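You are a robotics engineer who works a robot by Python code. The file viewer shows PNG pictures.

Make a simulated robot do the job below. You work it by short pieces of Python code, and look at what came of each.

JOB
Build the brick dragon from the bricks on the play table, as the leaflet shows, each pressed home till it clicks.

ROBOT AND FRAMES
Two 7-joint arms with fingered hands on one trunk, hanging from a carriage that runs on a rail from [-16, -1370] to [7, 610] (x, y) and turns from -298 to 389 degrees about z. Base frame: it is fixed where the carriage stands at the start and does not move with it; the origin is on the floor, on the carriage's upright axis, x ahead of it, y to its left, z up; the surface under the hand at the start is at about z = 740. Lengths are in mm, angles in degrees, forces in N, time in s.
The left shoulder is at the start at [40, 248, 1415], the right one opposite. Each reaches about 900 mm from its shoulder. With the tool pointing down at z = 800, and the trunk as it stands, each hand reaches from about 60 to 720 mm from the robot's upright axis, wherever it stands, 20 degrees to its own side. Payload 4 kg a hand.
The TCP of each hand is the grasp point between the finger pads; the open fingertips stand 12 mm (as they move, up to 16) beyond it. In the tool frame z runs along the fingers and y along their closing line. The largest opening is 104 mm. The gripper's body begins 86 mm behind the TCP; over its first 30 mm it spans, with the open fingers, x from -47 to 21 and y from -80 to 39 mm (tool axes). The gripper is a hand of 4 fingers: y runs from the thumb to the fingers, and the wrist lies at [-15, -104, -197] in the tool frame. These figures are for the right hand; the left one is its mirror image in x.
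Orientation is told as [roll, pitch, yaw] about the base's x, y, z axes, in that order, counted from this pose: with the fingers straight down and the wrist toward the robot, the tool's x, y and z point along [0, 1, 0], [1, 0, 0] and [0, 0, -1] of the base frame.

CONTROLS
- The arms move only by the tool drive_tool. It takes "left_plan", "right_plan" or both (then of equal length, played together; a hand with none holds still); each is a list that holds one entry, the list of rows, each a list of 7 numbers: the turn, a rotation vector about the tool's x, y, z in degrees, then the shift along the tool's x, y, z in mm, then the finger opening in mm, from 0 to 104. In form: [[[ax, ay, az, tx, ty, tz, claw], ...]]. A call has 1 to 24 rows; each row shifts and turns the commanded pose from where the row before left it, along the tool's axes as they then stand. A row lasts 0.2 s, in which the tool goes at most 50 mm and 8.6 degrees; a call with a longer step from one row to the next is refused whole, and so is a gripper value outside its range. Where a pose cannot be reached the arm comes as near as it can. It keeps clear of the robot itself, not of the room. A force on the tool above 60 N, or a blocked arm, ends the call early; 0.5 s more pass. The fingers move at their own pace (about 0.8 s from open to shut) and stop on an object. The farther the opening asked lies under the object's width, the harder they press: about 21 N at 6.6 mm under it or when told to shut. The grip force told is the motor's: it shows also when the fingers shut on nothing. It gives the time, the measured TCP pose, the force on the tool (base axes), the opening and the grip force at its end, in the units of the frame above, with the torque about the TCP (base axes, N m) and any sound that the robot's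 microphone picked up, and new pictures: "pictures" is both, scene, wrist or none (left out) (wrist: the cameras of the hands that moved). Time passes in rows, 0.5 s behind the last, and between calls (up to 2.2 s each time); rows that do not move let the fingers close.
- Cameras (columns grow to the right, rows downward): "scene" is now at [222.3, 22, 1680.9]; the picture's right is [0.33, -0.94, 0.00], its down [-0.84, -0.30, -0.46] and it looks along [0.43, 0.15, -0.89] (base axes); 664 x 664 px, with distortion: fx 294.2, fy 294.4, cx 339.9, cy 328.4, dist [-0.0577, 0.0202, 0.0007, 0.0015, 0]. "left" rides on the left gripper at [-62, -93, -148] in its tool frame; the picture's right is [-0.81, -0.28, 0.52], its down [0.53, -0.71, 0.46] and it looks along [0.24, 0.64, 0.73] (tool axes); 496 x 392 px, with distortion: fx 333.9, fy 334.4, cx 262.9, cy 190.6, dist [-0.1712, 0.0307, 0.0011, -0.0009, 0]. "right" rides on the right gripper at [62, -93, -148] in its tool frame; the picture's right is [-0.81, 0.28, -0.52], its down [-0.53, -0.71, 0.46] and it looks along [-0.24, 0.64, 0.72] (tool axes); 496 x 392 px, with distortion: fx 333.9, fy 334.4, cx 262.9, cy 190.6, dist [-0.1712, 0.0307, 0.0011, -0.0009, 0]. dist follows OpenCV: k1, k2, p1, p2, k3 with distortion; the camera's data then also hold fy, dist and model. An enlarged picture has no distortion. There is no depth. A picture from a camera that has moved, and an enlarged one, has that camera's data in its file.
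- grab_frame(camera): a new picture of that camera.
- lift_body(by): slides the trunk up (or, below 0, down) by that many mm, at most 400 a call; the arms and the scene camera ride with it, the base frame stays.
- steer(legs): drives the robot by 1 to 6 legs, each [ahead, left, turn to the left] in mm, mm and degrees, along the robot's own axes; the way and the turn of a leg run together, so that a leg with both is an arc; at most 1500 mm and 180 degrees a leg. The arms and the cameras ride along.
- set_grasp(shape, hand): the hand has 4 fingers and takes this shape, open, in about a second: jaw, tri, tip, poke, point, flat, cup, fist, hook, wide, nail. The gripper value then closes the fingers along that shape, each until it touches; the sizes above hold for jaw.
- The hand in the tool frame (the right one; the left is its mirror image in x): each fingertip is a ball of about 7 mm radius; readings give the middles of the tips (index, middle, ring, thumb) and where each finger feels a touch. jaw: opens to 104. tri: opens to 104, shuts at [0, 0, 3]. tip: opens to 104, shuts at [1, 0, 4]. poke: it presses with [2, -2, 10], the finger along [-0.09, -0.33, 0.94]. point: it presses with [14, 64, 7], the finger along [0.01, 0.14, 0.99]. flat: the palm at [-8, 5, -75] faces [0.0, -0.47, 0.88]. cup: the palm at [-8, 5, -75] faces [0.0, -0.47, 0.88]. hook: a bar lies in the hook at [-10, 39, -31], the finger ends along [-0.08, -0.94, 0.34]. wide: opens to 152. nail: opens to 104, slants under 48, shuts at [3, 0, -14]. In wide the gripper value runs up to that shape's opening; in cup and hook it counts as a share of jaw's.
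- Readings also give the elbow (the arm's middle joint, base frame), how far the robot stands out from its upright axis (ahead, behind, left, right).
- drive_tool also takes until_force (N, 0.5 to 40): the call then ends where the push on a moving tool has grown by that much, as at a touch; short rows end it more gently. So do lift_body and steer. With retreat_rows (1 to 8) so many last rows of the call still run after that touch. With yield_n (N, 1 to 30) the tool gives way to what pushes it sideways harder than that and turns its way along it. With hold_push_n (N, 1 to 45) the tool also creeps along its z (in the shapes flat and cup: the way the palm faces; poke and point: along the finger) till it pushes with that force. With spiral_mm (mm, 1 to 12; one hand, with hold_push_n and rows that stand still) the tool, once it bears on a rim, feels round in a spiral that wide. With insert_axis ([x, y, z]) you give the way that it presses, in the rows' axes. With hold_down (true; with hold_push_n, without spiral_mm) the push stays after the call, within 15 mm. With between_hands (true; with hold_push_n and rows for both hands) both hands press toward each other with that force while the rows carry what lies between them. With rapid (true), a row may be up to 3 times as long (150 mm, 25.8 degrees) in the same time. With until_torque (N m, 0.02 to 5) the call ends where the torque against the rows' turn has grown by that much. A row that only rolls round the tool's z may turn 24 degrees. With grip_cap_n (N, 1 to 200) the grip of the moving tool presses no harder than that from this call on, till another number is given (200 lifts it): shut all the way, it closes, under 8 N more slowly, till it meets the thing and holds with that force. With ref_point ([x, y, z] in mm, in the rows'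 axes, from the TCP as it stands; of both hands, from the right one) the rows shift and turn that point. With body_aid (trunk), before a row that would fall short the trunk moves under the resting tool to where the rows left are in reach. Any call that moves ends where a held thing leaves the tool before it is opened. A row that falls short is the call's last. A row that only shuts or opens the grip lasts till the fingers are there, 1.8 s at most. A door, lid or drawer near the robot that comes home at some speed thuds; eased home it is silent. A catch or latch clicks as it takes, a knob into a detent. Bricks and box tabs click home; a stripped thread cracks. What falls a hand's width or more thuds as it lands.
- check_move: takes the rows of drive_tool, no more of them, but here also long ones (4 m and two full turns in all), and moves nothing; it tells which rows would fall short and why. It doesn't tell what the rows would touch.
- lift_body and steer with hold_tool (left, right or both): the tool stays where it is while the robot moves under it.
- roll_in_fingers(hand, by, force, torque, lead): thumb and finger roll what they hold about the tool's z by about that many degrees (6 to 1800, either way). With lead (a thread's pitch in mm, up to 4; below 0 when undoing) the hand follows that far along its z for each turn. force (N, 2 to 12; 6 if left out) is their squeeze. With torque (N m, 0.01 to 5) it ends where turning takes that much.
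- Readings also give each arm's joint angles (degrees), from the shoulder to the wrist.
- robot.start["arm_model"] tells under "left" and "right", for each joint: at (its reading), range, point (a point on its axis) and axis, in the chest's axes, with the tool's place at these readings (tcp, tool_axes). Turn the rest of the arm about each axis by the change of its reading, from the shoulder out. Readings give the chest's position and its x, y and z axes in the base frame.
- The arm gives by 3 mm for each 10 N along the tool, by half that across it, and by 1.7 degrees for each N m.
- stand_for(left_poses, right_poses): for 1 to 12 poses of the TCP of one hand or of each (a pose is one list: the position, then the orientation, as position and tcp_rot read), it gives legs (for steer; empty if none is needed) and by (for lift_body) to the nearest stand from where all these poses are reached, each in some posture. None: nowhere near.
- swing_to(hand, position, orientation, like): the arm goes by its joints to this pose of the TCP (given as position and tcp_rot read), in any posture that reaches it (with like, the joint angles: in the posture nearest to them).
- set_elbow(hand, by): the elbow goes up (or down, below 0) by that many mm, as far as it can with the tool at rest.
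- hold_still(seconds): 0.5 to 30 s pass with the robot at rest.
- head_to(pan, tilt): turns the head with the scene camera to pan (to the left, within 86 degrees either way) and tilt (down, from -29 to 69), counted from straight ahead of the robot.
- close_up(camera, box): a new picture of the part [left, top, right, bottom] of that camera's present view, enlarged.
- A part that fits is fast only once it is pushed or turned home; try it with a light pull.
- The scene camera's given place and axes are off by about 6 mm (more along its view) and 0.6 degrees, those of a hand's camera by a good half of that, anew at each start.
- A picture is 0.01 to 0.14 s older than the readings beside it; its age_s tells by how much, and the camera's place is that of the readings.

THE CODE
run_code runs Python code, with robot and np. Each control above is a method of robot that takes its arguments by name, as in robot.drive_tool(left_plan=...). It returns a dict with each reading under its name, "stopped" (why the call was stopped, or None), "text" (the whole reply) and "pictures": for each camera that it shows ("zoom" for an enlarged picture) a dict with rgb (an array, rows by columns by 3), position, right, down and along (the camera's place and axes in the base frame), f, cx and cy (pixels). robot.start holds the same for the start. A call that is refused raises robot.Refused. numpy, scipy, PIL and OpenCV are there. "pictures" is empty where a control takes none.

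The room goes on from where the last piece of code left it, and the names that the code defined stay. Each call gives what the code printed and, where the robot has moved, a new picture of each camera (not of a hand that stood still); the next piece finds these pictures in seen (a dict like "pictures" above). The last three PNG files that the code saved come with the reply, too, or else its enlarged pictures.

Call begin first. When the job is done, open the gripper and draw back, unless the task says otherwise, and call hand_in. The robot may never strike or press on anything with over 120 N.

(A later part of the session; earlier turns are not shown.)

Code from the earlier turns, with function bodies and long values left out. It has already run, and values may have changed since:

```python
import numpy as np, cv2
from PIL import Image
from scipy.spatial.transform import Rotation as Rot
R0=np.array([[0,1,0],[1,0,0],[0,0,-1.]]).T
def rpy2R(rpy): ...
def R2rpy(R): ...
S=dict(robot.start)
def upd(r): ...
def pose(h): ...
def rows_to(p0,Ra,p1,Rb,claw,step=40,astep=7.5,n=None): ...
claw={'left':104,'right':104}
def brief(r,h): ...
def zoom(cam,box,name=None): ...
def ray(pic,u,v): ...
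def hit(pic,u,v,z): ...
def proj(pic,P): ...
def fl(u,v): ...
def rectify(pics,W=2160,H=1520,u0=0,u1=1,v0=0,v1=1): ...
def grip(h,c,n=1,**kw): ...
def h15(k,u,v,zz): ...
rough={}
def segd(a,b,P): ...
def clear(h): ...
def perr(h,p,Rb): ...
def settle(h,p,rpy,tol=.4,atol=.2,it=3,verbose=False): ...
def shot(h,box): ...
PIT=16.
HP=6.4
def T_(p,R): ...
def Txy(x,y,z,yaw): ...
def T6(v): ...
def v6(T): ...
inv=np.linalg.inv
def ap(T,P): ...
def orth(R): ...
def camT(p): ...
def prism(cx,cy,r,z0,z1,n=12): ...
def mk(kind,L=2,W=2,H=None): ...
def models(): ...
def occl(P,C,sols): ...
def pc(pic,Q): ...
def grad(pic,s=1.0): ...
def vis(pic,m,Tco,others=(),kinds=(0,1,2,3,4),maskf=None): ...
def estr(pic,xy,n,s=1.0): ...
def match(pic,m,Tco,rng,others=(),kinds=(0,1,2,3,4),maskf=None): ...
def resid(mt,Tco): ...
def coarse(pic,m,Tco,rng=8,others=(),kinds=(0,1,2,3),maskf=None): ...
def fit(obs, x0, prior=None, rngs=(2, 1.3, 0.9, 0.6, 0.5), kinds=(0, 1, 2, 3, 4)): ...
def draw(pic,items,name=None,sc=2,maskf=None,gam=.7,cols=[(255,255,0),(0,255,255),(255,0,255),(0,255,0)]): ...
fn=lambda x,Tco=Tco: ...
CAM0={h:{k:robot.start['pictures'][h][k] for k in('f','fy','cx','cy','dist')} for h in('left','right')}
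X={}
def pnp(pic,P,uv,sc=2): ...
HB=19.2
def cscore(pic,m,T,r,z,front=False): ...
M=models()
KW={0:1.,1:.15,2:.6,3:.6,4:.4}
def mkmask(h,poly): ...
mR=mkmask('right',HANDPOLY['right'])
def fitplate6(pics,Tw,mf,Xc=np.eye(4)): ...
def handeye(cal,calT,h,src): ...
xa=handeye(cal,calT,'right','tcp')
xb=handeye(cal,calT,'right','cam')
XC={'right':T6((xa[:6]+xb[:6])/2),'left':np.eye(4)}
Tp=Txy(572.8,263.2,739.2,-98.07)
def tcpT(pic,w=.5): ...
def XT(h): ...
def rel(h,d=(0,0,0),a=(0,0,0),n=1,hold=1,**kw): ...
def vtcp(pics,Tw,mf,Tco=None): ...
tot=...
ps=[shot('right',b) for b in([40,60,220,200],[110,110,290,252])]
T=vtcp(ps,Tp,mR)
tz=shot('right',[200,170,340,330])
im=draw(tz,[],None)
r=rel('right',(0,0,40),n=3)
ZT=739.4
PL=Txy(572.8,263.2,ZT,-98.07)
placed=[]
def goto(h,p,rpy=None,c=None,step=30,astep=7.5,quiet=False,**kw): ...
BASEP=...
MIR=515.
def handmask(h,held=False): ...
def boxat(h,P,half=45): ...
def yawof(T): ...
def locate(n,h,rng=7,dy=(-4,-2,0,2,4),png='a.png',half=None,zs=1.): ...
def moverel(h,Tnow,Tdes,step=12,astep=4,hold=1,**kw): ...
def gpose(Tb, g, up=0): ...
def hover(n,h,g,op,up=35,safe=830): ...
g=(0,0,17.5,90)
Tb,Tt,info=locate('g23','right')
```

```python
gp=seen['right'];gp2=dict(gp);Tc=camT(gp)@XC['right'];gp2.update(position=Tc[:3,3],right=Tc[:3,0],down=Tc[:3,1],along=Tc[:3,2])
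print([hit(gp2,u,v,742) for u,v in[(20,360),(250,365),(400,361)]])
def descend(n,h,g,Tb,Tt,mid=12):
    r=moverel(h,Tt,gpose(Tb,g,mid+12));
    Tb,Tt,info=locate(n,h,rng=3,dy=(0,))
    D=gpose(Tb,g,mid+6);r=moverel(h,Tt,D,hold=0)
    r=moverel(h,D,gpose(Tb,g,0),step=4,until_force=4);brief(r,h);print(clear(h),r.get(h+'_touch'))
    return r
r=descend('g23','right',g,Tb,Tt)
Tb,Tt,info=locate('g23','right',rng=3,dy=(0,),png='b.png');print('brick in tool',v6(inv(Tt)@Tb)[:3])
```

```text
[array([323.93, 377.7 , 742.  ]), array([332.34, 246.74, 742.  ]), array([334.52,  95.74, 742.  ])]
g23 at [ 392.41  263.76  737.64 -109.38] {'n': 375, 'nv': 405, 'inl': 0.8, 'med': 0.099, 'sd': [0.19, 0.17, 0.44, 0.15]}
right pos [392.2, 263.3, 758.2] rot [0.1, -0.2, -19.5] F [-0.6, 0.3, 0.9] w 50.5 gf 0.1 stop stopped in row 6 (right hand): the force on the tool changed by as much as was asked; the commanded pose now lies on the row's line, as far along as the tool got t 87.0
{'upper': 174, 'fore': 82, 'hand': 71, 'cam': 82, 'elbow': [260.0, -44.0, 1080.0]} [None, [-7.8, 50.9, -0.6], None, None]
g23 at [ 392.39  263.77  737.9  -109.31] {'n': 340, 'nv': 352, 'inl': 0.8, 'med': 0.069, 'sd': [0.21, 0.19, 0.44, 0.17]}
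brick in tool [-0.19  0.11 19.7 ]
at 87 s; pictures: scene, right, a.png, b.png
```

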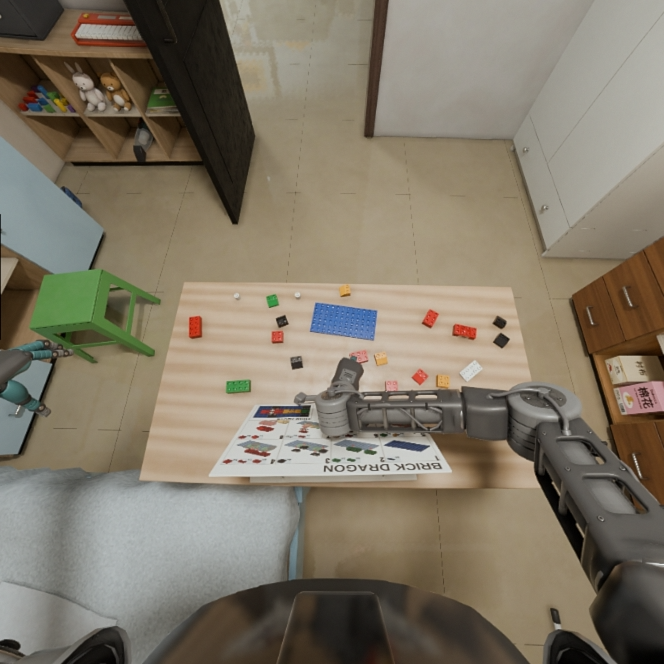

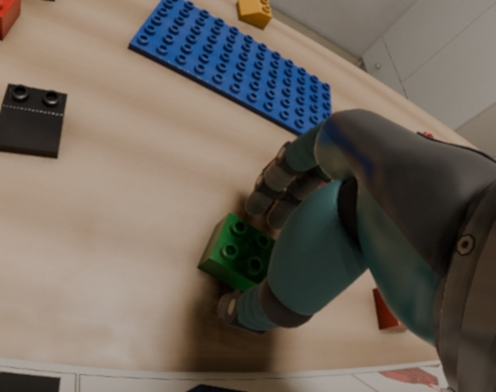

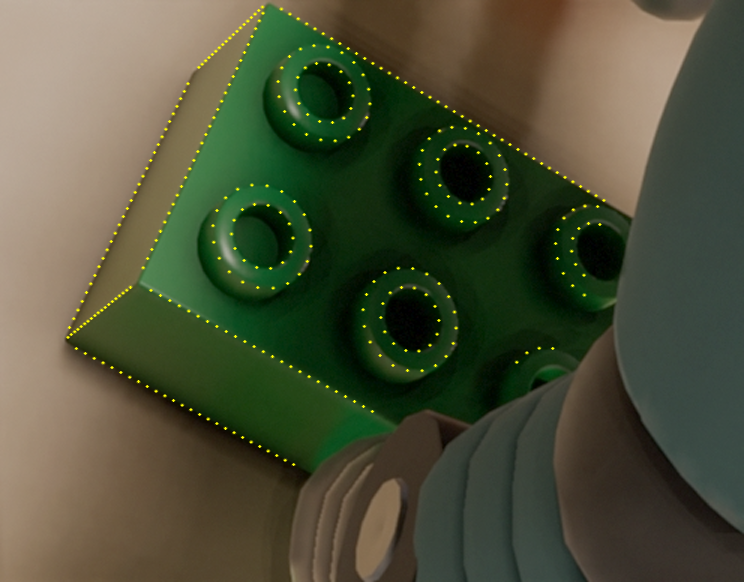

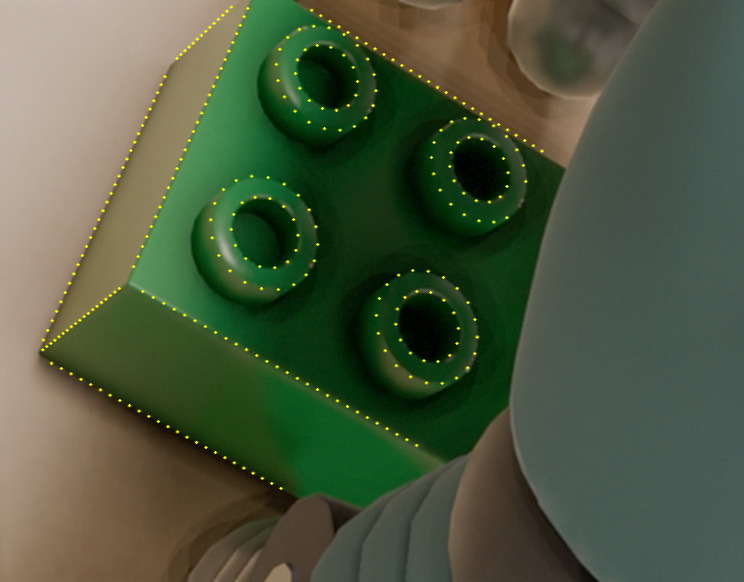

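```python
r=grip('right',40);print(r.get('right_touch'))
r=rel('right',(0,0,-2.0),n=1,until_force=4);brief(r,'right');print(r.get('right_touch'))
r=grip('right',22,n=2);brief(r,'right');print(r['right_fingertips'],r.get('right_touch'))
r=rel('right',(0,0,30),n=3);brief(r,'right')
HELD={}
def heldbox(h,n,Tin):
    m=M[n];Q=ap(inv(XT(h))@Tin,m['P']);q=pc(CAM0[h],Q);lo=q.min(0)-8;hi=q.max(0)+8
    if h=='right': hi[0]=min(hi[0],290)
    else: lo[0]=max(lo[0],MIR-290)
    c=(lo+hi)/2;hw=max((hi-lo)[0]/2,(hi-lo)[1]/2*496/392,42);hh=hw*392/496
    return [c[0]-hw,c[1]-hh,c[0]+hw,c[1]+hh]
def inhand(n,h,Tin,png='a.png',rng=3,pic=None,asd=(3,3,3)):
    m=M[n];pic=pic or shot(h,heldbox(h,n,Tin));mf=handmask(h,True);Xi=inv(XT(h))
    if rng:
        T=Xi@Tin;d,s=coarse(pic,m,T,rng,maskf=mf);T[:2,3]+=d;T0=XT(h)@T
    else: T0=Tin
    x,info=fit([(pic,m,lambda x:Xi@T0@T6(x),None,mf)],np.zeros(6),prior=lambda x:.4*x/np.r_[3,3,3,asd],rngs=(1.5,1.2,1,.7,.5,.4,.4))
    T=T0@T6(x);Rr=Rot.from_matrix(R0@T[:3,:3]).as_euler('xyz',degrees=True)
    print('in hand',T[:3,3],Rr,info)
    if png: draw(pic,[(m,Xi@T)],png,maskf=mf,sc=1.5)
    HELD[h]=(n,T);return T
Tin=inhand('g23','right',inv(gpose(np.eye(4),g)))
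```

```text
None
right pos [391.8, 264.0, 755.5] rot [0.2, 0.0, -19.4] F [-0.7, -0.6, 0.0] w 38.8 gf 0.1 stop None t 88.5
None
right pos [391.7, 264.0, 755.5] rot [0.2, 0.0, -19.4] F [0.2, 0.8, -0.1] w 25.2 gf 14.2 stop None t 90.0
[[7.6, 20.9, 3.8], [-8.3, 20.6, 3.6], [-24.5, -6.6, -63.6], [0.0, -19.2, 2.6]] [[8.1, 15.2, 3.6], [-8.3, 15.4, 4.6], None, [-0.4, -15.1, 2.8]]
right pos [392.5, 262.6, 784.7] rot [0.2, 0.0, -19.4] F [0.0, -0.4, -0.4] w 26.1 gf 13.3 stop None t 91.0
in hand [-0.16  1.53 16.64] [ -1.24  -1.23 -91.09] {'n': 329, 'nv': 342, 'inl': 0.8, 'med': 0.085, 'sd': [0.16, 0.41, 0.57, 0.36, 0.28, 0.19]}
at 91 s; pictures: scene, right, a.png
```

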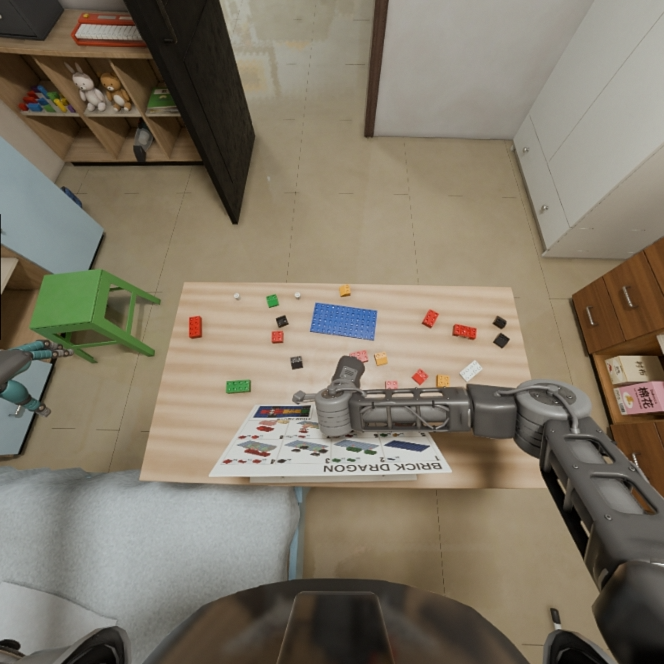

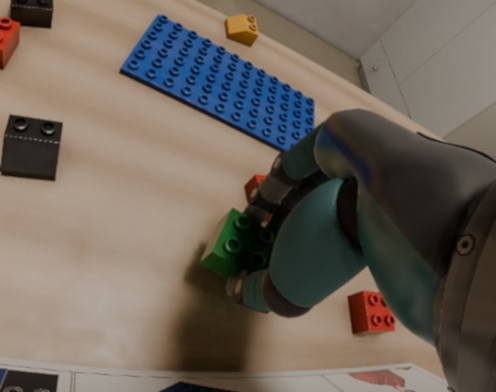

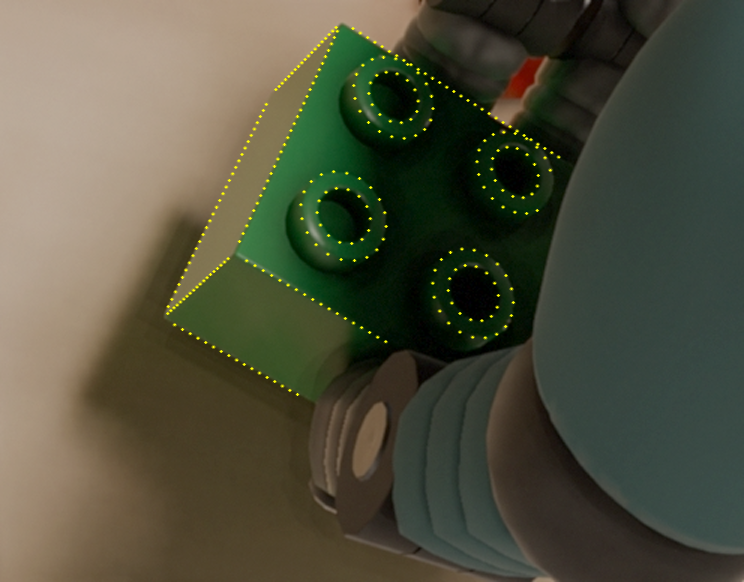

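```python
def TL_(i,j,lev,yaw,extra=0): return Txy((i-5.5)*PIT,(j-2.5)*PIT,HP+lev*HB+extra,yaw)
def asm(): return [(M['plate'],np.eye(4))]+[(M[n],T) for n,T in placed]
def fitasm(pics,h,Tca,held=None,rng=0,sd=(3,3,3,.6,.6,2),png=None):
    mf=handmask(h);A=asm();ex=[held] if held else []
    if rng:
        p=pics[0];oth=[(m,Tca@T) for m,T in A[1:]]+ex
        d,s=coarse(p,A[0][0],Tca,rng,oth,maskf=mf);Tca=Tca.copy();Tca[:2,3]+=d
    obs=[]
    for p in pics:
        for k,(m,T) in enumerate(A):
            obs.append((p,m,(lambda x,T=T:Tca@T6(x)@T),(lambda x,k=k:[(m2,Tca@T6(x)@T2) for j,(m2,T2) in enumerate(A) if j!=k and j>0]+ex),mf))
    x,info=fit(obs,np.zeros(6),prior=lambda x:.4*x/np.array(sd),rngs=(1.5,1,.7,.5,.4),kinds=(0,2,3,4))
    Tca=Tca@T6(x)
    if png: draw(pics[0],[(m,Tca@T) for m,T in A]+ex,png,maskf=mf,sc=2,cols=[(255,255,0)]+[(0,255,255)]*(len(A)-1)+[(255,0,255)])
    return Tca,info
def refboxes(h,Tca):
    im=handmask(h).im;P=np.vstack([ap(Tca@T,m['P']) for m,T in asm()]);q=pc(CAM0[h],P)
    k=(q[:,0]>0)&(q[:,0]<495)&(q[:,1]>0)&(q[:,1]<391);q=q[k];q=q[im[q[:,1].astype(int),q[:,0].astype(int)]==0]
    out=[];hw=80;hh=hw*392/496
    for t in range(3):
        if len(q)<150: break
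        cs=q[::max(1,len(q)//200)];cs=np.c_[cs[:,0].clip(hw,496-hw),cs[:,1].clip(hh,392-hh)]
        ins=(np.abs(q[None,:,0]-cs[:,None,0])<hw-3)&(np.abs(q[None,:,1]-cs[:,None,1])<hh-3);b=ins.sum(1).argmax();c=cs[b]
        out.append([c[0]-hw,c[1]-hh,c[0]+hw,c[1]+hh]);q=q[~ins[b]]
    return out
def look(h,Tt_=None,png='b.png',rng=4,hpng='a.png',hr=0,asd=(3,3,3)):
    global PL
    Tca=inv(T_(*pose(h))@XT(h))@PL;pics=[shot(h,b) for b in refboxes(h,Tca)];Tt=tcpT(pics[0]);Tca=inv(Tt@XT(h))@PL;held=None
    if h in HELD:
        n,Tin=HELD[h];Tin=inhand(n,h,Tin,png=hpng,rng=hr,asd=asd);held=(M[n],inv(XT(h))@Tin)
    Tca,info=fitasm(pics,h,Tca,held,rng,png=png);W=Tt@XT(h)@Tca
    print('plate',W[:3,3],Rot.from_matrix(W[:3,:3]).as_euler('xyz',degrees=True),info)
    Tat=inv(Tca)@inv(XT(h)) # TCP in the plate frame
    if Tt_ is not None and held:
        E=inv(Tt_)@Tat@Tin;print('brick vs target',v6(E))
    LAST.update(Tat=Tat,W=W,pics=pics,Tca=Tca)
    return Tat
LAST={}
def align(h,Tat,Tg,up,**kw):
    n,Tin=HELD[h];D=Tg@Txy(0,0,up,0)@inv(Tin);return moverel(h,Tat,D,**kw)
def carry(h,Tg,up=25,safe=830):
    n,Tin=HELD[h];D=PL@Tg@Txy(0,0,up,0)@inv(Tin);p=pose(h)[0];zs=max(safe,D[2,3])
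    if p[2]<zs-5: goto(h,[p[0],p[1],zs],quiet=True)
    goto(h,[D[0,3],D[1,3],zs],D[:3,:3],quiet=True);goto(h,D[:3,3],D[:3,:3],step=15)
r=grip('right',0,n=2);brief(r,'right')
Tg=TL_(1,2.5,0,0)
carry('right',Tg)
Tat=look('right',Tg,hr=2)
```

```text
right pos [392.2, 263.0, 784.5] rot [0.2, 0.0, -19.4] F [0.6, -0.2, -0.2] w 24.3 gf 21.2 stop None t 91.8
right at [581.7, 334.6, 786.4] [1.5, -1.3, -7.1] {'upper': 181, 'fore': 183, 'hand': 250, 'cam': 249, 'elbow': [301.0, 51.0, 1122.0]}
in hand [ 0.51  1.45 16.81] [ -1.04  -0.68 -91.55] {'n': 317, 'nv': 335, 'inl': 0.83, 'med': 0.073, 'sd': [0.13, 0.41, 0.54, 0.36, 0.26, 0.19]}
plate [572.69 262.57 739.24] [  0.08   0.02 -98.19] {'n': 1662, 'nv': 1781, 'inl': 0.8, 'med': 0.098, 'sd': [0.05, 0.04, 0.1, 0.09, 0.07, 0.02]}
brick vs target [-1.8   0.21 24.11  0.13  0.85 -0.44]
at 96 s; pictures: scene, right, a.png, b.png
```

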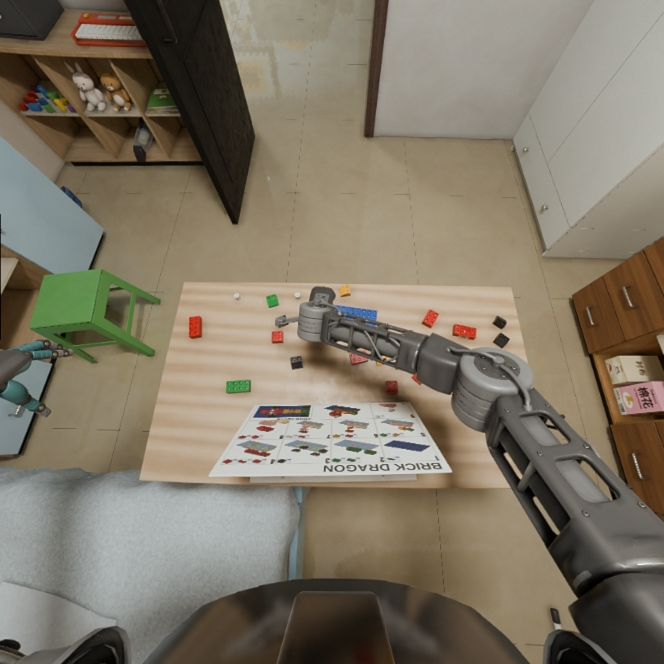

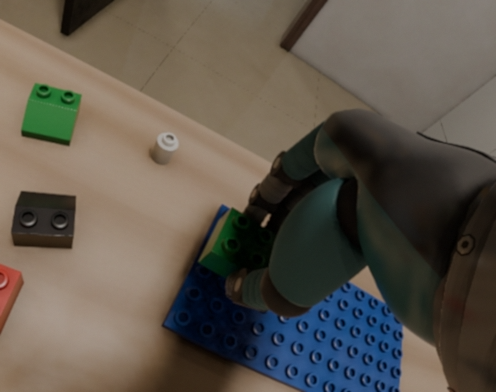

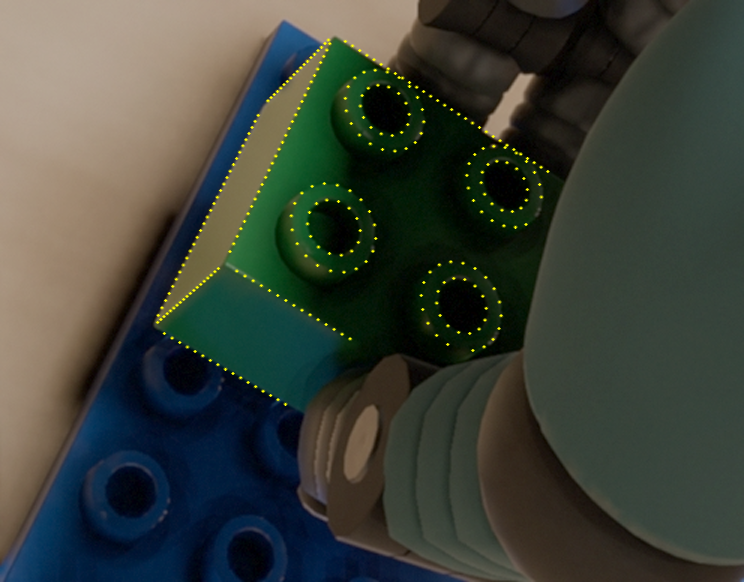

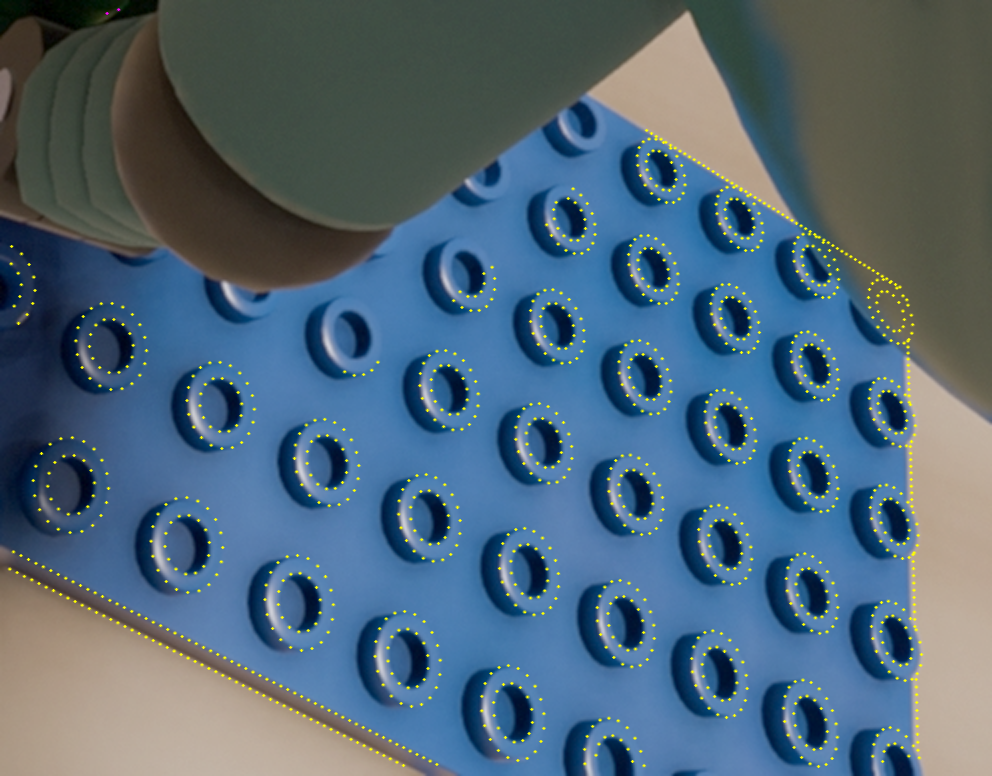

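```python
PL=Txy(572.7,262.9,ZT,-98.12)
r=align('right',Tat,Tg,8);Tat=look('right',Tg,png=None,hpng=None,rng=2)
r=align('right',Tat,Tg,5.5);Tat=look('right',Tg,png=None,hpng=None,rng=2)
def extra(r): return [l for l in r['text'].split('\n') if not any(l.startswith(k) for k in('left_','right_','trunk','robot x','stands','chest','head pan','clock','right joints','left joints'))]
def down(h,mm,f,st=1.):
    r=rel(h,(0,0,-mm),n=int(np.ceil(mm/st)),hold=0,until_force=f);brief(r,h);print(r[h+'_moment'],extra(r));return r
r=down('right',7,4)
Tat=look('right',Tg,png=None,rng=2)
```

```text
in hand [ 0.12  1.18 16.64] [ -0.83   0.19 -88.2 ] {'n': 323, 'nv': 339, 'inl': 0.8, 'med': 0.077, 'sd': [0.13, 0.38, 0.51, 0.34, 0.26, 0.19]}
plate [571.92 262.68 738.41] [  0.01   0.09 -98.16] {'n': 1533, 'nv': 1697, 'inl': 0.77, 'med': 0.099, 'sd': [0.05, 0.05, 0.1, 0.09, 0.07, 0.03]}
brick vs target [-0.93  0.31  8.97 -0.08  0.72  3.39]
in hand [ 0.37  1.2  16.82] [ -0.85  -0.01 -89.08] {'n': 325, 'nv': 338, 'inl': 0.83, 'med': 0.08, 'sd': [0.15, 0.38, 0.51, 0.34, 0.26, 0.19]}
plate [573.21 262.92 738.86] [  0.19   0.12 -98.06] {'n': 1532, 'nv': 1671, 'inl': 0.82, 'med': 0.082, 'sd': [0.06, 0.04, 0.1, 0.09, 0.06, 0.02]}
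brick vs target [ 0.76  0.96  4.53 -0.02 -0.56 -0.58]
right pos [583.1, 332.5, 763.7] rot [-0.4, -1.0, -9.8] F [-0.3, -1.0, 0.5] w 23.9 gf 20.8 stop stopped in row 7 (right hand): the force on the tool changed by as much as was asked; the commanded pose now lies on the row's line, as far along as the tool got t 100.1
[0.06, -0.01, 0.05] ["stopped in row 7 (right hand): the force on the tool changed by as much as was asked; the commanded pose now lies on the row's line, as far along as the tool got"]
in hand [ 0.62  1.16 16.91] [ -1.1    0.46 -91.29] {'n': 326, 'nv': 338, 'inl': 0.79, 'med': 0.083, 'sd': [0.15, 0.38, 0.51, 0.33, 0.26, 0.19]}
plate [570.94 263.03 737.25] [  0.63  -0.45 -98.71] {'n': 800, 'nv': 1622, 'inl': 0.3, 'med': 0.207, 'sd': [0.09, 0.08, 0.16, 0.14, 0.09, 0.05]}
brick vs target [ 0.83  2.71  3.98 -0.77  0.54 -2.39]
at 100 s; pictures: scene, right, a.png
```

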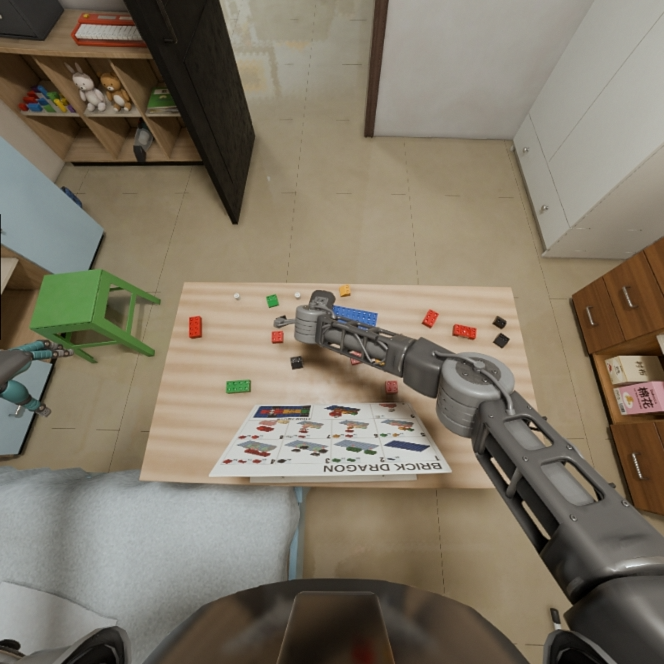

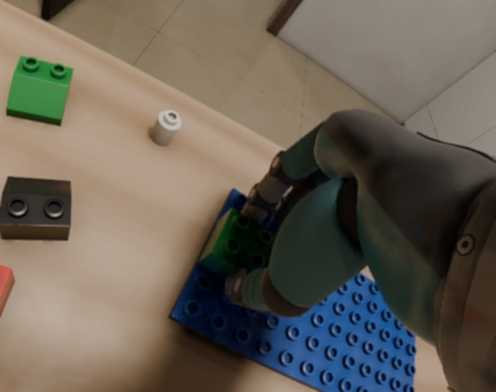

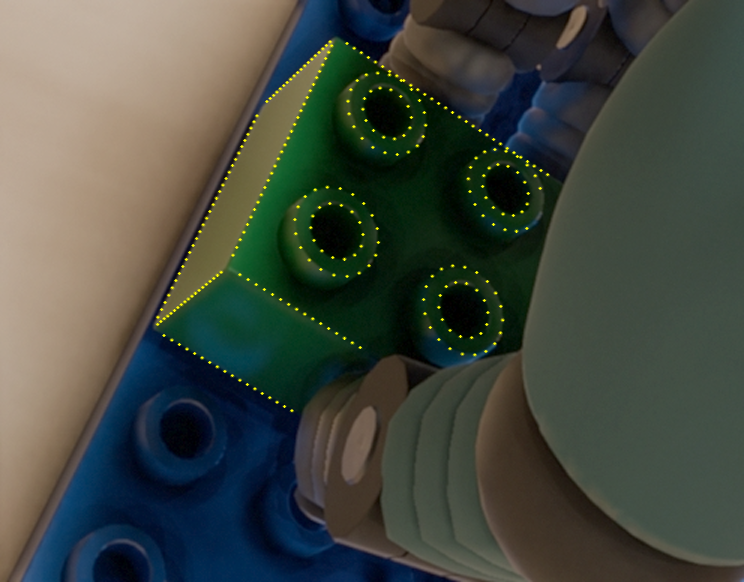

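```python
for k in range(4):
    r=upd(robot.hold_still(seconds=.7));print(r['right_wrist_force'],r['right_gripper_force'],r['right_fingertips'])
    Tat=look('right',Tg,png='b.png',hpng=None,rng=4)
```

```text
[-0.8, -0.6, 1.7] 21.0 [[9.2, 21.5, 4.3], [-8.9, 20.1, 3.0], [-24.9, -3.4, -65.8], [0.7, -20.6, 3.1]]
in hand [ 0.61  1.28 17.08] [ -1.06   0.44 -91.41] {'n': 317, 'nv': 338, 'inl': 0.8, 'med': 0.081, 'sd': [0.14, 0.39, 0.51, 0.33, 0.26, 0.19]}
plate [569.71 262.62 736.78] [  0.98  -0.47 -98.79] {'n': 810, 'nv': 1625, 'inl': 0.3, 'med': 0.203, 'sd': [0.09, 0.07, 0.17, 0.15, 0.1, 0.05]}
brick vs target [ 0.19  3.96  4.26 -1.08  0.52 -2.43]
[0.0, -0.2, 1.3] 21.6 [[9.2, 21.5, 4.3], [-8.9, 19.4, 2.9], [-24.9, -3.4, -65.8], [0.7, -20.6, 3.1]]
in hand [ 0.68  1.12 16.75] [ -0.85   0.4  -91.3 ] {'n': 327, 'nv': 337, 'inl': 0.81, 'med': 0.076, 'sd': [0.14, 0.39, 0.51, 0.34, 0.26, 0.19]}
plate [569.76 262.24 736.08] [  0.61  -0.8  -98.91] {'n': 832, 'nv': 1659, 'inl': 0.31, 'med': 0.201, 'sd': [0.09, 0.07, 0.17, 0.15, 0.1, 0.05]}
brick vs target [-0.16  3.53  5.7  -0.51  0.83 -2.29]
[-1.5, 0.8, 0.8] 21.1 [[9.2, 21.5, 4.3], [-8.9, 19.4, 2.9], [-24.9, -3.4, -65.8], [0.7, -20.6, 3.1]]
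in hand [ 0.65  1.18 16.82] [ -0.82   0.39 -91.28] {'n': 324, 'nv': 337, 'inl': 0.79, 'med': 0.076, 'sd': [0.14, 0.38, 0.51, 0.34, 0.26, 0.19]}
plate [569.69 262.48 736.44] [  0.63  -0.64 -98.89] {'n': 828, 'nv': 1655, 'inl': 0.31, 'med': 0.201, 'sd': [0.09, 0.07, 0.17, 0.15, 0.1, 0.05]}
brick vs target [ 0.06  3.68  5.06 -0.49  0.65 -2.29]
[0.2, -0.2, 1.1] 21.2 [[9.2, 21.5, 4.3], [-8.9, 19.4, 2.9], [-24.9, -3.4, -65.8], [0.7, -20.6, 3.1]]
in hand [ 0.65  1.18 16.85] [ -0.87   0.41 -91.29] {'n': 322, 'nv': 337, 'inl': 0.8, 'med': 0.085, 'sd': [0.14, 0.39, 0.51, 0.34, 0.26, 0.19]}
plate [569.73 262.49 736.5 ] [  0.71  -0.56 -98.9 ] {'n': 846, 'nv': 1657, 'inl': 0.31, 'med': 0.201, 'sd': [0.09, 0.07, 0.17, 0.14, 0.1, 0.05]}
brick vs target [ 0.06  3.64  4.87 -0.61  0.58 -2.29]
at 103 s; pictures: scene, b.png
```

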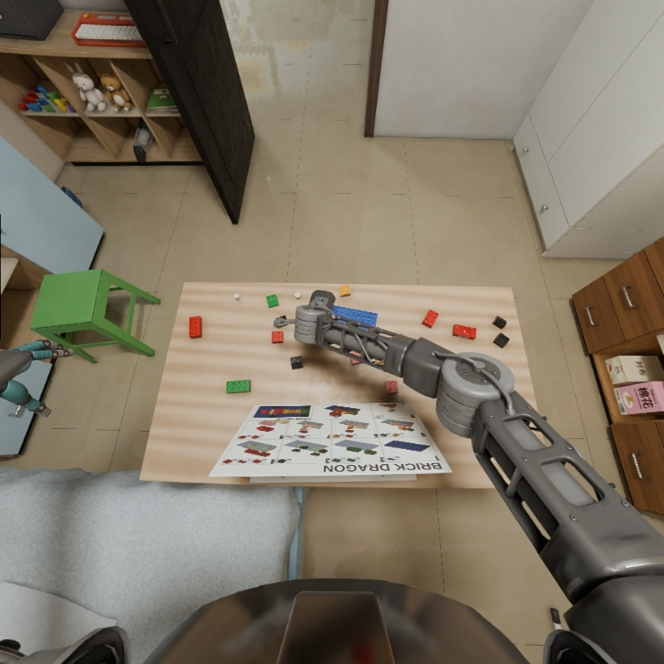

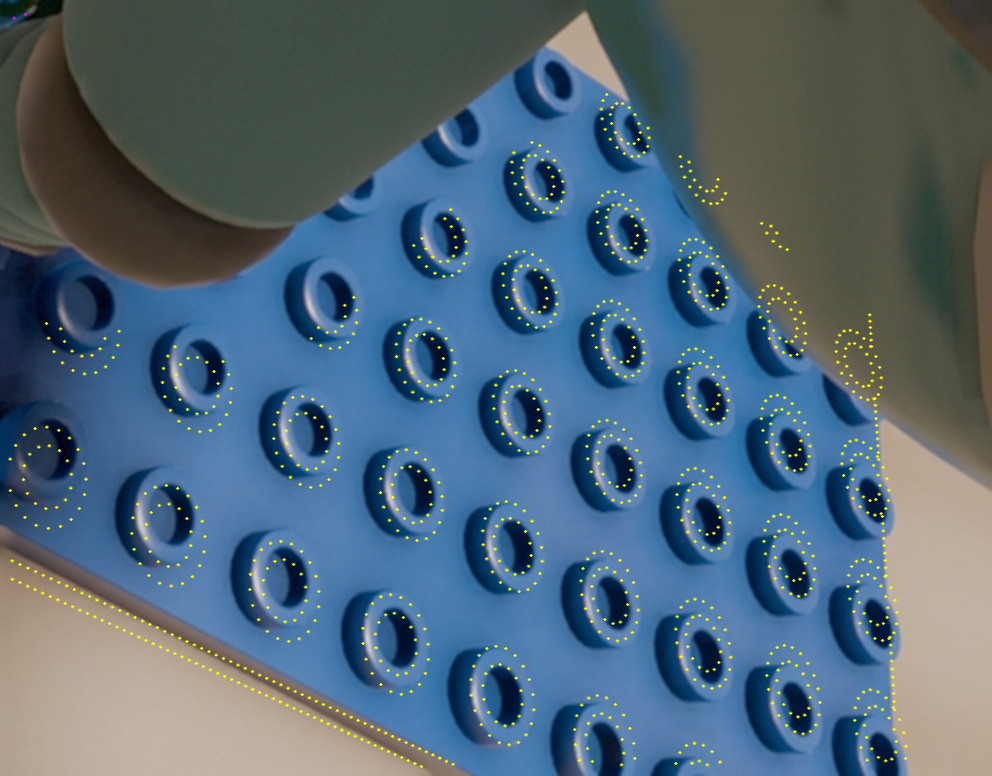

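```python
def ascore(pics,h,Tca,held,xs):
    mf=handmask(h);A=asm();ex=[held] if held else [];tot=np.zeros(len(xs));Ts=np.array([Tca@Txy(x[0],x[1],0,x[2]) for x in xs])
    for p in pics:
        PP=[];NN=[];WW=[]
        for k,(m,T) in enumerate(A):
            P,K,q,n=vis(p,m,Tca@T,[(m2,Tca@T2) for j,(m2,T2) in enumerate(A) if j!=k and j>0]+ex,(0,2,3,4),mf);PP.append(ap(T,P));NN.append(n);WW.append(np.array([KW[k] for k in K]))
        P=np.vstack(PP);n=np.vstack(NN);w=np.concatenate(WW)
        if len(P)<5: continue
        j=np.random.RandomState(0).permutation(len(P))[:400];P,n,w=P[j],n[j],w[j]
        Q=np.einsum('tij,pj->pti',Ts[:,:3,:3],P)+Ts[None,:,:3,3];q=pc(p,Q.reshape(-1,3)).reshape(len(P),len(xs),2)
        tot+=(np.minimum(estr(p,q,n,2.),.05)*w[:,None]).sum(0)
    return tot
def look(h,Tt_=None,png='b.png',rng=4,hpng='a.png',hr=0,asd=(3,3,3),ar=4):
    global PL
    Tca=inv(T_(*pose(h))@XT(h))@PL;pics=[shot(h,b) for b in refboxes(h,Tca)];Tt=tcpT(pics[0]);Tca=inv(Tt@XT(h))@PL;held=None
    if h in HELD:
        n,Tin=HELD[h];Tin=inhand(n,h,Tin,png=hpng,rng=hr,asd=asd);held=(M[n],inv(XT(h))@Tin)
    g_=np.arange(-rng,rng+.01,.6);xs=np.array([(x,y,a) for x in g_ for y in g_ for a in np.arange(-ar,ar+.01,.5)])
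    x=xs[ascore(pics,h,Tca,held,xs).argmax()];Tca=Tca@Txy(x[0],x[1],0,x[2])
    Tca,info=fitasm(pics,h,Tca,held,0,png=png);W=Tt@XT(h)@Tca
    print('plate',W[:3,3],Rot.from_matrix(W[:3,:3]).as_euler('xyz',degrees=True),'inl',info['inl'],info['n'],info['sd'][:3])
    if info['inl']>.5: PL=Txy(W[0,3],W[1,3],ZT,yawof(W))
    else: print('POOR FIT')
    Tat=inv(Tca)@inv(XT(h)) # TCP in the plate frame
    LAST.update(Tat=Tat,W=W,pics=pics,Tca=Tca,ok=info['inl']>.5)
    if Tt_ is not None and held:
        E=inv(Tt_)@Tat@Tin;print('   brick vs target',v6(E));LAST['E']=v6(E)
    return Tat
Tat=look('right',Tg,png='b.png',hpng=None,rng=6)
```

```text
in hand [ 0.65  1.18 16.87] [ -0.84   0.43 -91.28] {'n': 321, 'nv': 337, 'inl': 0.8, 'med': 0.075, 'sd': [0.14, 0.39, 0.51, 0.34, 0.26, 0.19]}
plate [569.96 262.76 738.35] [   0.2     0.16 -101.21] inl 0.78 1479 [0.06, 0.05, 0.1]
   brick vs target [ 0.16  0.46  2.14 -0.07 -0.1   0.03]
at 103 s; pictures: b.png
```

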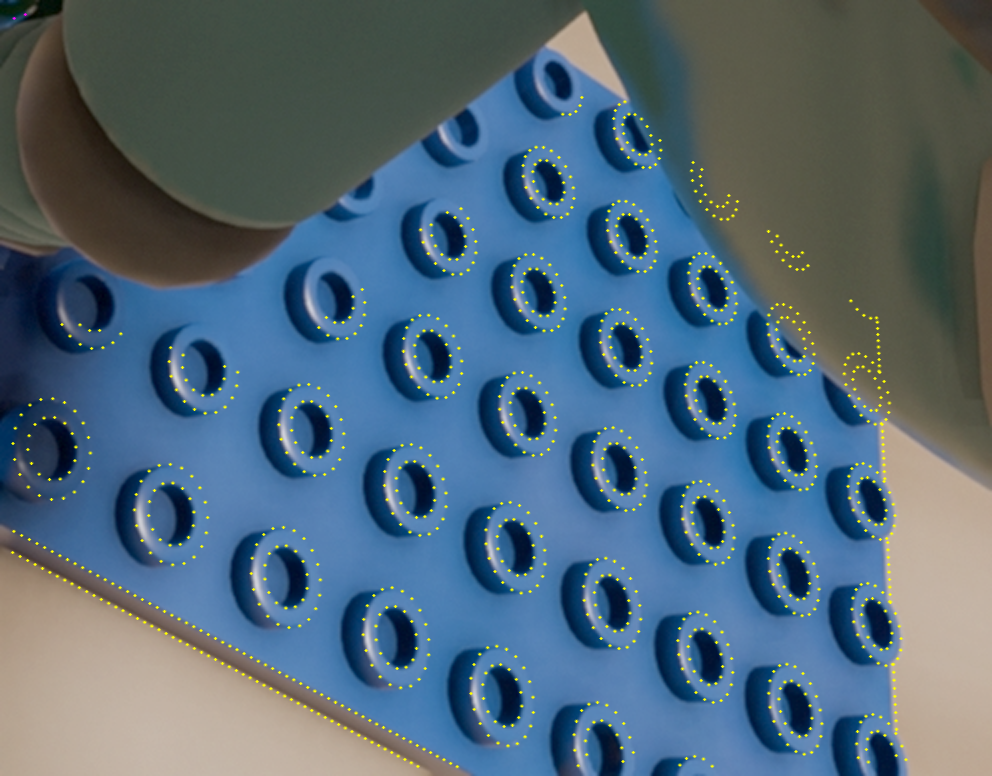

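```python
for k in range(8):
    r=rel('right',(0,0,-1.5),n=1,hold=1);print(r['right_position'],r['right_wrist_force'],r['right_moment'],r['right_gripper_width'],r.get('right_touch'),extra(r))
    if 'click' in r['text'] or r['right_wrist_force'][2]>24: break
Tat=look('right',Tg,png=None,rng=2)
```

```text
[583.4, 332.9, 763.3] [-1.9, -0.7, 4.4] [0.01, 0.07, -0.05] 24.3 [[9.1, 15.3, 4.4], [-9.3, 15.4, 3.0], None, [1.3, -15.5, 3.0]] []
[583.6, 332.9, 763.3] [-0.9, -0.9, 4.3] [-0.02, 0.03, -0.02] 24.3 [[9.6, 16.0, 4.2], [-7.6, 15.3, 2.8], None, [-0.4, -16.4, 2.5]] []
[582.7, 335.0, 764.6] [-2.7, -1.7, 9.7] [0.0, 0.04, -0.04] 24.7 [[8.7, 14.9, 3.4], [-8.3, 15.0, 2.6], None, [-0.2, -15.7, 3.3]] []
[582.9, 335.1, 764.2] [-3.6, -1.6, 12.3] [0.03, 0.1, -0.08] 24.6 [[9.2, 15.0, 2.9], [-7.6, 14.9, 3.4], None, [-0.2, -17.9, 3.4]] []
[584.2, 334.3, 763.3] [-3.6, -1.7, 15.7] [0.02, 0.14, -0.05] 25.0 [[9.0, 15.2, 2.9], [-7.7, 15.2, 2.8], None, [0.4, -17.2, 4.5]] []
[584.5, 334.6, 763.1] [-4.8, -3.8, 21.0] [0.05, 0.24, -0.1] 25.3 [[9.0, 14.9, 2.3], [-7.9, 14.1, 2.7], None, [1.3, -18.7, 5.3]] []
[584.7, 334.7, 763.0] [-6.5, -2.8, 23.4] [0.08, 0.32, -0.08] 25.4 [[9.2, 15.4, 2.8], [-8.0, 13.7, 3.4], None, [0.5, -18.3, 4.1]] []
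[584.7, 334.7, 762.9] [-5.9, -4.0, 25.0] [0.09, 0.37, -0.12] 25.4 [[8.5, 14.8, 3.5], [-7.9, 15.2, 3.3], None, [0.9, -19.7, 5.5]] []
in hand [-0.58  0.69 15.74] [ -0.4   -1.09 -90.52] {'n': 322, 'nv': 334, 'inl': 0.81, 'med': 0.078, 'sd': [0.14, 0.38, 0.51, 0.34, 0.26, 0.19]}
plate [570.69 263.55 738.62] [   0.09    0.07 -100.94] inl 0.76 1387 [0.06, 0.05, 0.1]
   brick vs target [ 0.23  0.7   1.31  0.21 -1.35  0.35]
at 107 s; pictures: scene, a.png
```

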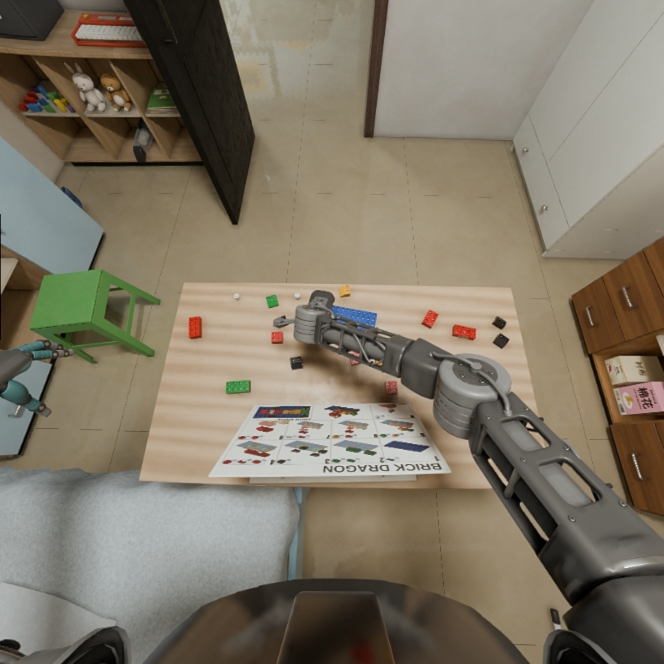

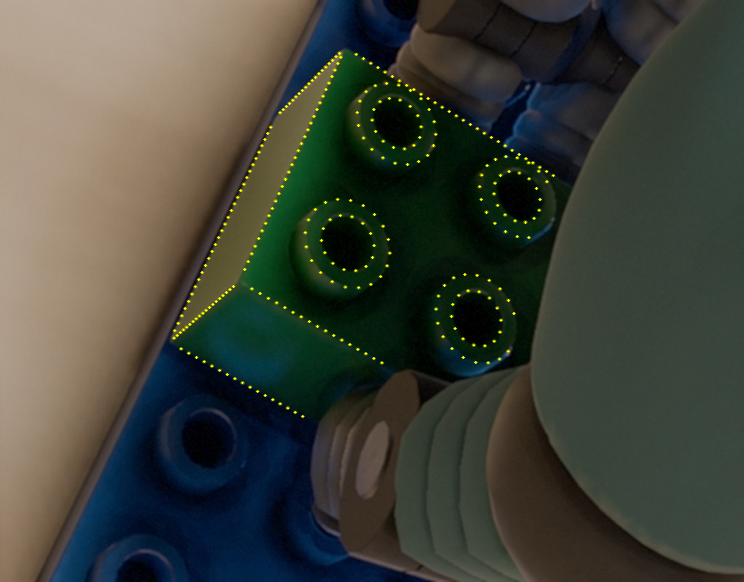

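```python
r=rel('right',(0,0,9),n=3,hold=1);print(r['right_wrist_force'],extra(r))
r=grip('right',42);brief(r,'right');print(extra(r))
r=rel('right',(0,0,30),n=3);HELD.pop('right')
def check(n,h,Tg,png='a.png',rng=3):
    # pose of a set piece against its seat
    Tat=look(h,png=None,rng=rng);Tca=LAST['Tca'];W=T_(*pose(h))@XT(h)@Tca@Tg
    pic=shot(h,boxat(h,ap(W,np.array([[0,0,10.]]))[0],55 if M[n]['L']<4 else 70));mf=handmask(h)
    oth=[(M[k],Tca@T) for k,T in placed if k!=n];T0=Tca@Tg
    x,info=fit([(pic,M[n],lambda x:T0@T6(x),lambda x:oth,mf)],[0,0,.7,0,0,0],prior=lambda x:.4*x/np.array([.15,.15,3,3,3,.5]),rngs=(1.5,1,.7,.5,.4,.4))
    print(n,'vs seat',x,info)
    if png: draw(pic,[(M[n],T0@T6(x))]+oth+[(M['plate'],Tca)],png,maskf=mf,sc=1.5,cols=[(255,0,255)]+[(0,255,255)]*len(oth)+[(255,255,0)])
    return Tat,x
Tat,x=check('g23','right',Tg)
r=grip('right',0,n=2);brief(r,'right');print(r['right_fingertips'])
```

```text
[0.8, 0.3, 3.6] []
right pos [582.5, 333.5, 762.8] rot [-0.5, -1.0, -10.0] F [0.5, 0.5, -0.3] w 42.5 gf 0.1 stop None t 109.6
[]
plate [570.09 263.57 738.85] [  -0.14   -0.05 -100.54] inl 0.67 1883 [0.05, 0.04, 0.09]
g23 vs seat [-0.    0.05  2.01 -0.22 -1.22  0.15] {'n': 386, 'nv': 403, 'inl': 0.8, 'med': 0.104, 'sd': [0.08, 0.14, 0.24, 0.27, 0.22, 0.15]}
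right pos [582.7, 333.6, 791.3] rot [-0.4, -0.9, -10.1] F [1.1, 1.0, 0.0] w 0.2 gf 20.9 stop None t 113.2
[[11.4, -0.1, 2.2], [-8.9, 3.8, 2.3], [-25.1, -6.8, -58.4], [0.5, 0.4, 1.1]]
at 113 s; pictures: scene, right, a.png
```

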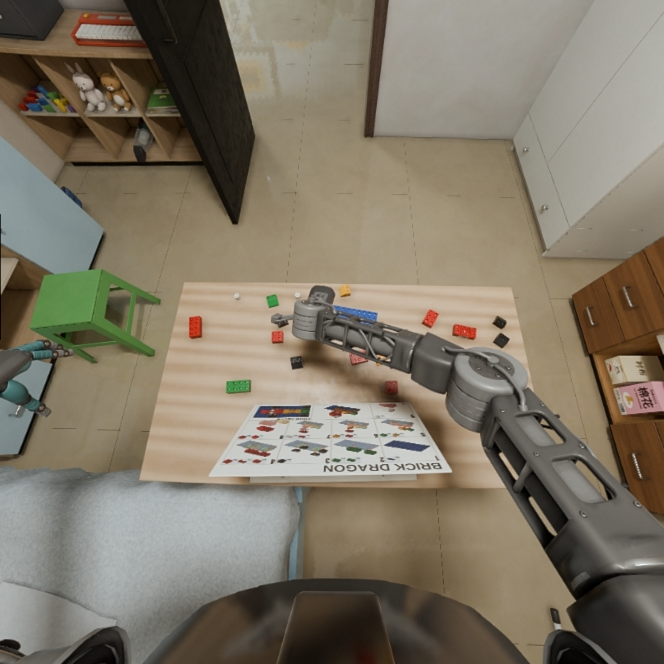

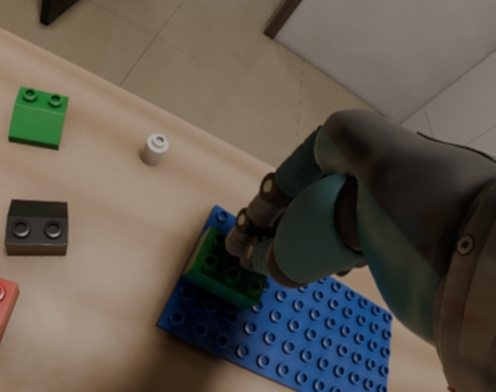

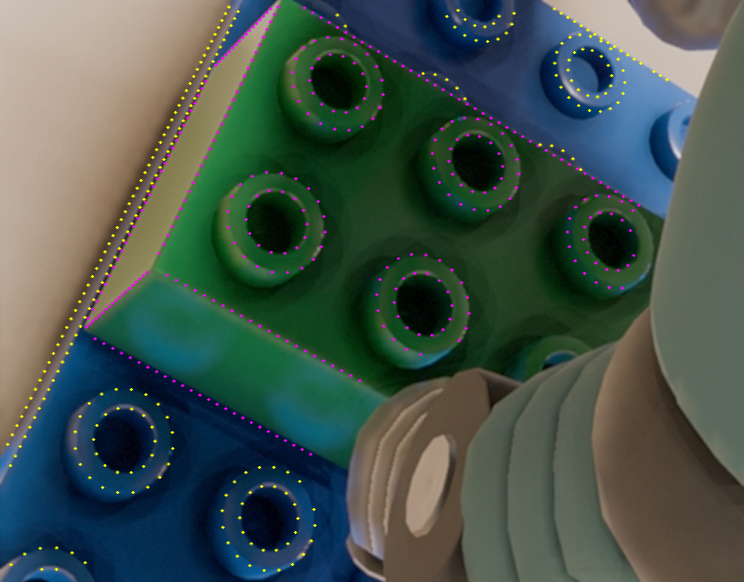

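```python
def press(h,fmax=45,st=1.5,nmax=24,verbose=True):
    out=[]
    for k in range(nmax):
        r=rel(h,(0,0,-st),n=1,hold=1);F=r[h+'_wrist_force'];out.append(F[2])
        if verbose: print(r[h+'_position'],F,r[h+'_moment'],r.get(h+'_touch'),extra(r))
        if 'click' in r['text'] or F[2]>fmax or r['stopped']: break
    print('press forces',out,extra(r));return r
D=Tg@T_([0,-1,42],rpy2R([0,0,90]));r=moverel('right',Tat,D)
r=down('right',14,3)
r=press('right',42)
```

```text
right pos [583.8, 334.7, 781.4] rot [-0.1, 0.1, -10.5] F [-0.8, 0.3, 2.0] w 0.2 gf 20.9 stop stopped in row 8 (right hand): the force on the tool changed by as much as was asked; the commanded pose now lies on the row's line, as far along as the tool got t 116.2
[0.01, 0.03, 0.01] ["stopped in row 8 (right hand): the force on the tool changed by as much as was asked; the commanded pose now lies on the row's line, as far along as the tool got"]
[584.1, 334.7, 781.2] [-1.5, 1.3, 4.2] [-0.02, -0.02, 0.0] None []
[584.1, 334.7, 781.6] [-2.6, 0.3, 6.5] [0.01, -0.01, 0.0] None []
[585.3, 332.9, 780.4] [-1.8, -0.3, 7.6] [-0.01, 0.01, -0.01] None []
[585.3, 332.9, 780.2] [-1.5, -0.4, 9.7] [-0.03, 0.01, 0.0] None []
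[585.5, 332.7, 780.0] [-1.9, -1.5, 12.1] [-0.06, -0.02, 0.01] None []
[584.8, 334.9, 778.7] [-2.3, -3.5, 15.6] [-0.04, -0.05, 0.0] None []
[585.9, 334.2, 778.4] [-3.5, -4.2, 18.2] [-0.02, -0.07, 0.03] None []
[585.9, 334.3, 778.4] [-3.0, -2.4, 19.7] [-0.05, -0.04, -0.01] None []
[586.1, 334.4, 778.2] [-4.7, -6.4, 24.2] [-0.11, -0.06, -0.02] [None, [-4.6, 2.8, 5.1], None, None] []
[586.1, 334.4, 778.2] [-5.7, -6.4, 26.2] [-0.09, -0.08, -0.01] [None, [-3.7, 2.8, 5.7], None, None] []
[586.2, 334.5, 778.2] [-6.7, -6.7, 29.4] [-0.07, -0.05, 0.0] [None, [-4.1, 1.8, 5.9], None, None] []
[586.4, 334.6, 778.1] [-9.9, -7.8, 33.8] [-0.14, -0.02, 0.0] [None, [-4.4, 1.7, 5.8], None, None] []
[589.6, 336.3, 778.0] [-7.5, -6.6, 35.8] [-0.2, -0.06, 0.0] [None, [-5.0, 2.7, 6.2], None, None] []
[589.6, 336.4, 777.9] [-7.8, -5.7, 38.4] [-0.24, -0.05, -0.03] None []
[589.6, 336.4, 777.9] [-8.1, -6.1, 40.5] [-0.27, -0.04, -0.02] None []
[589.8, 336.7, 777.7] [-10.8, -6.4, 46.1] [-0.34, -0.09, -0.06] [None, [-6.7, 2.4, 6.8], None, None] []
press forces [4.2, 6.5, 7.6, 9.7, 12.1, 15.6, 18.2, 19.7, 24.2, 26.2, 29.4, 33.8, 35.8, 38.4, 40.5, 46.1] []
at 124 s; pictures: scene, right
```

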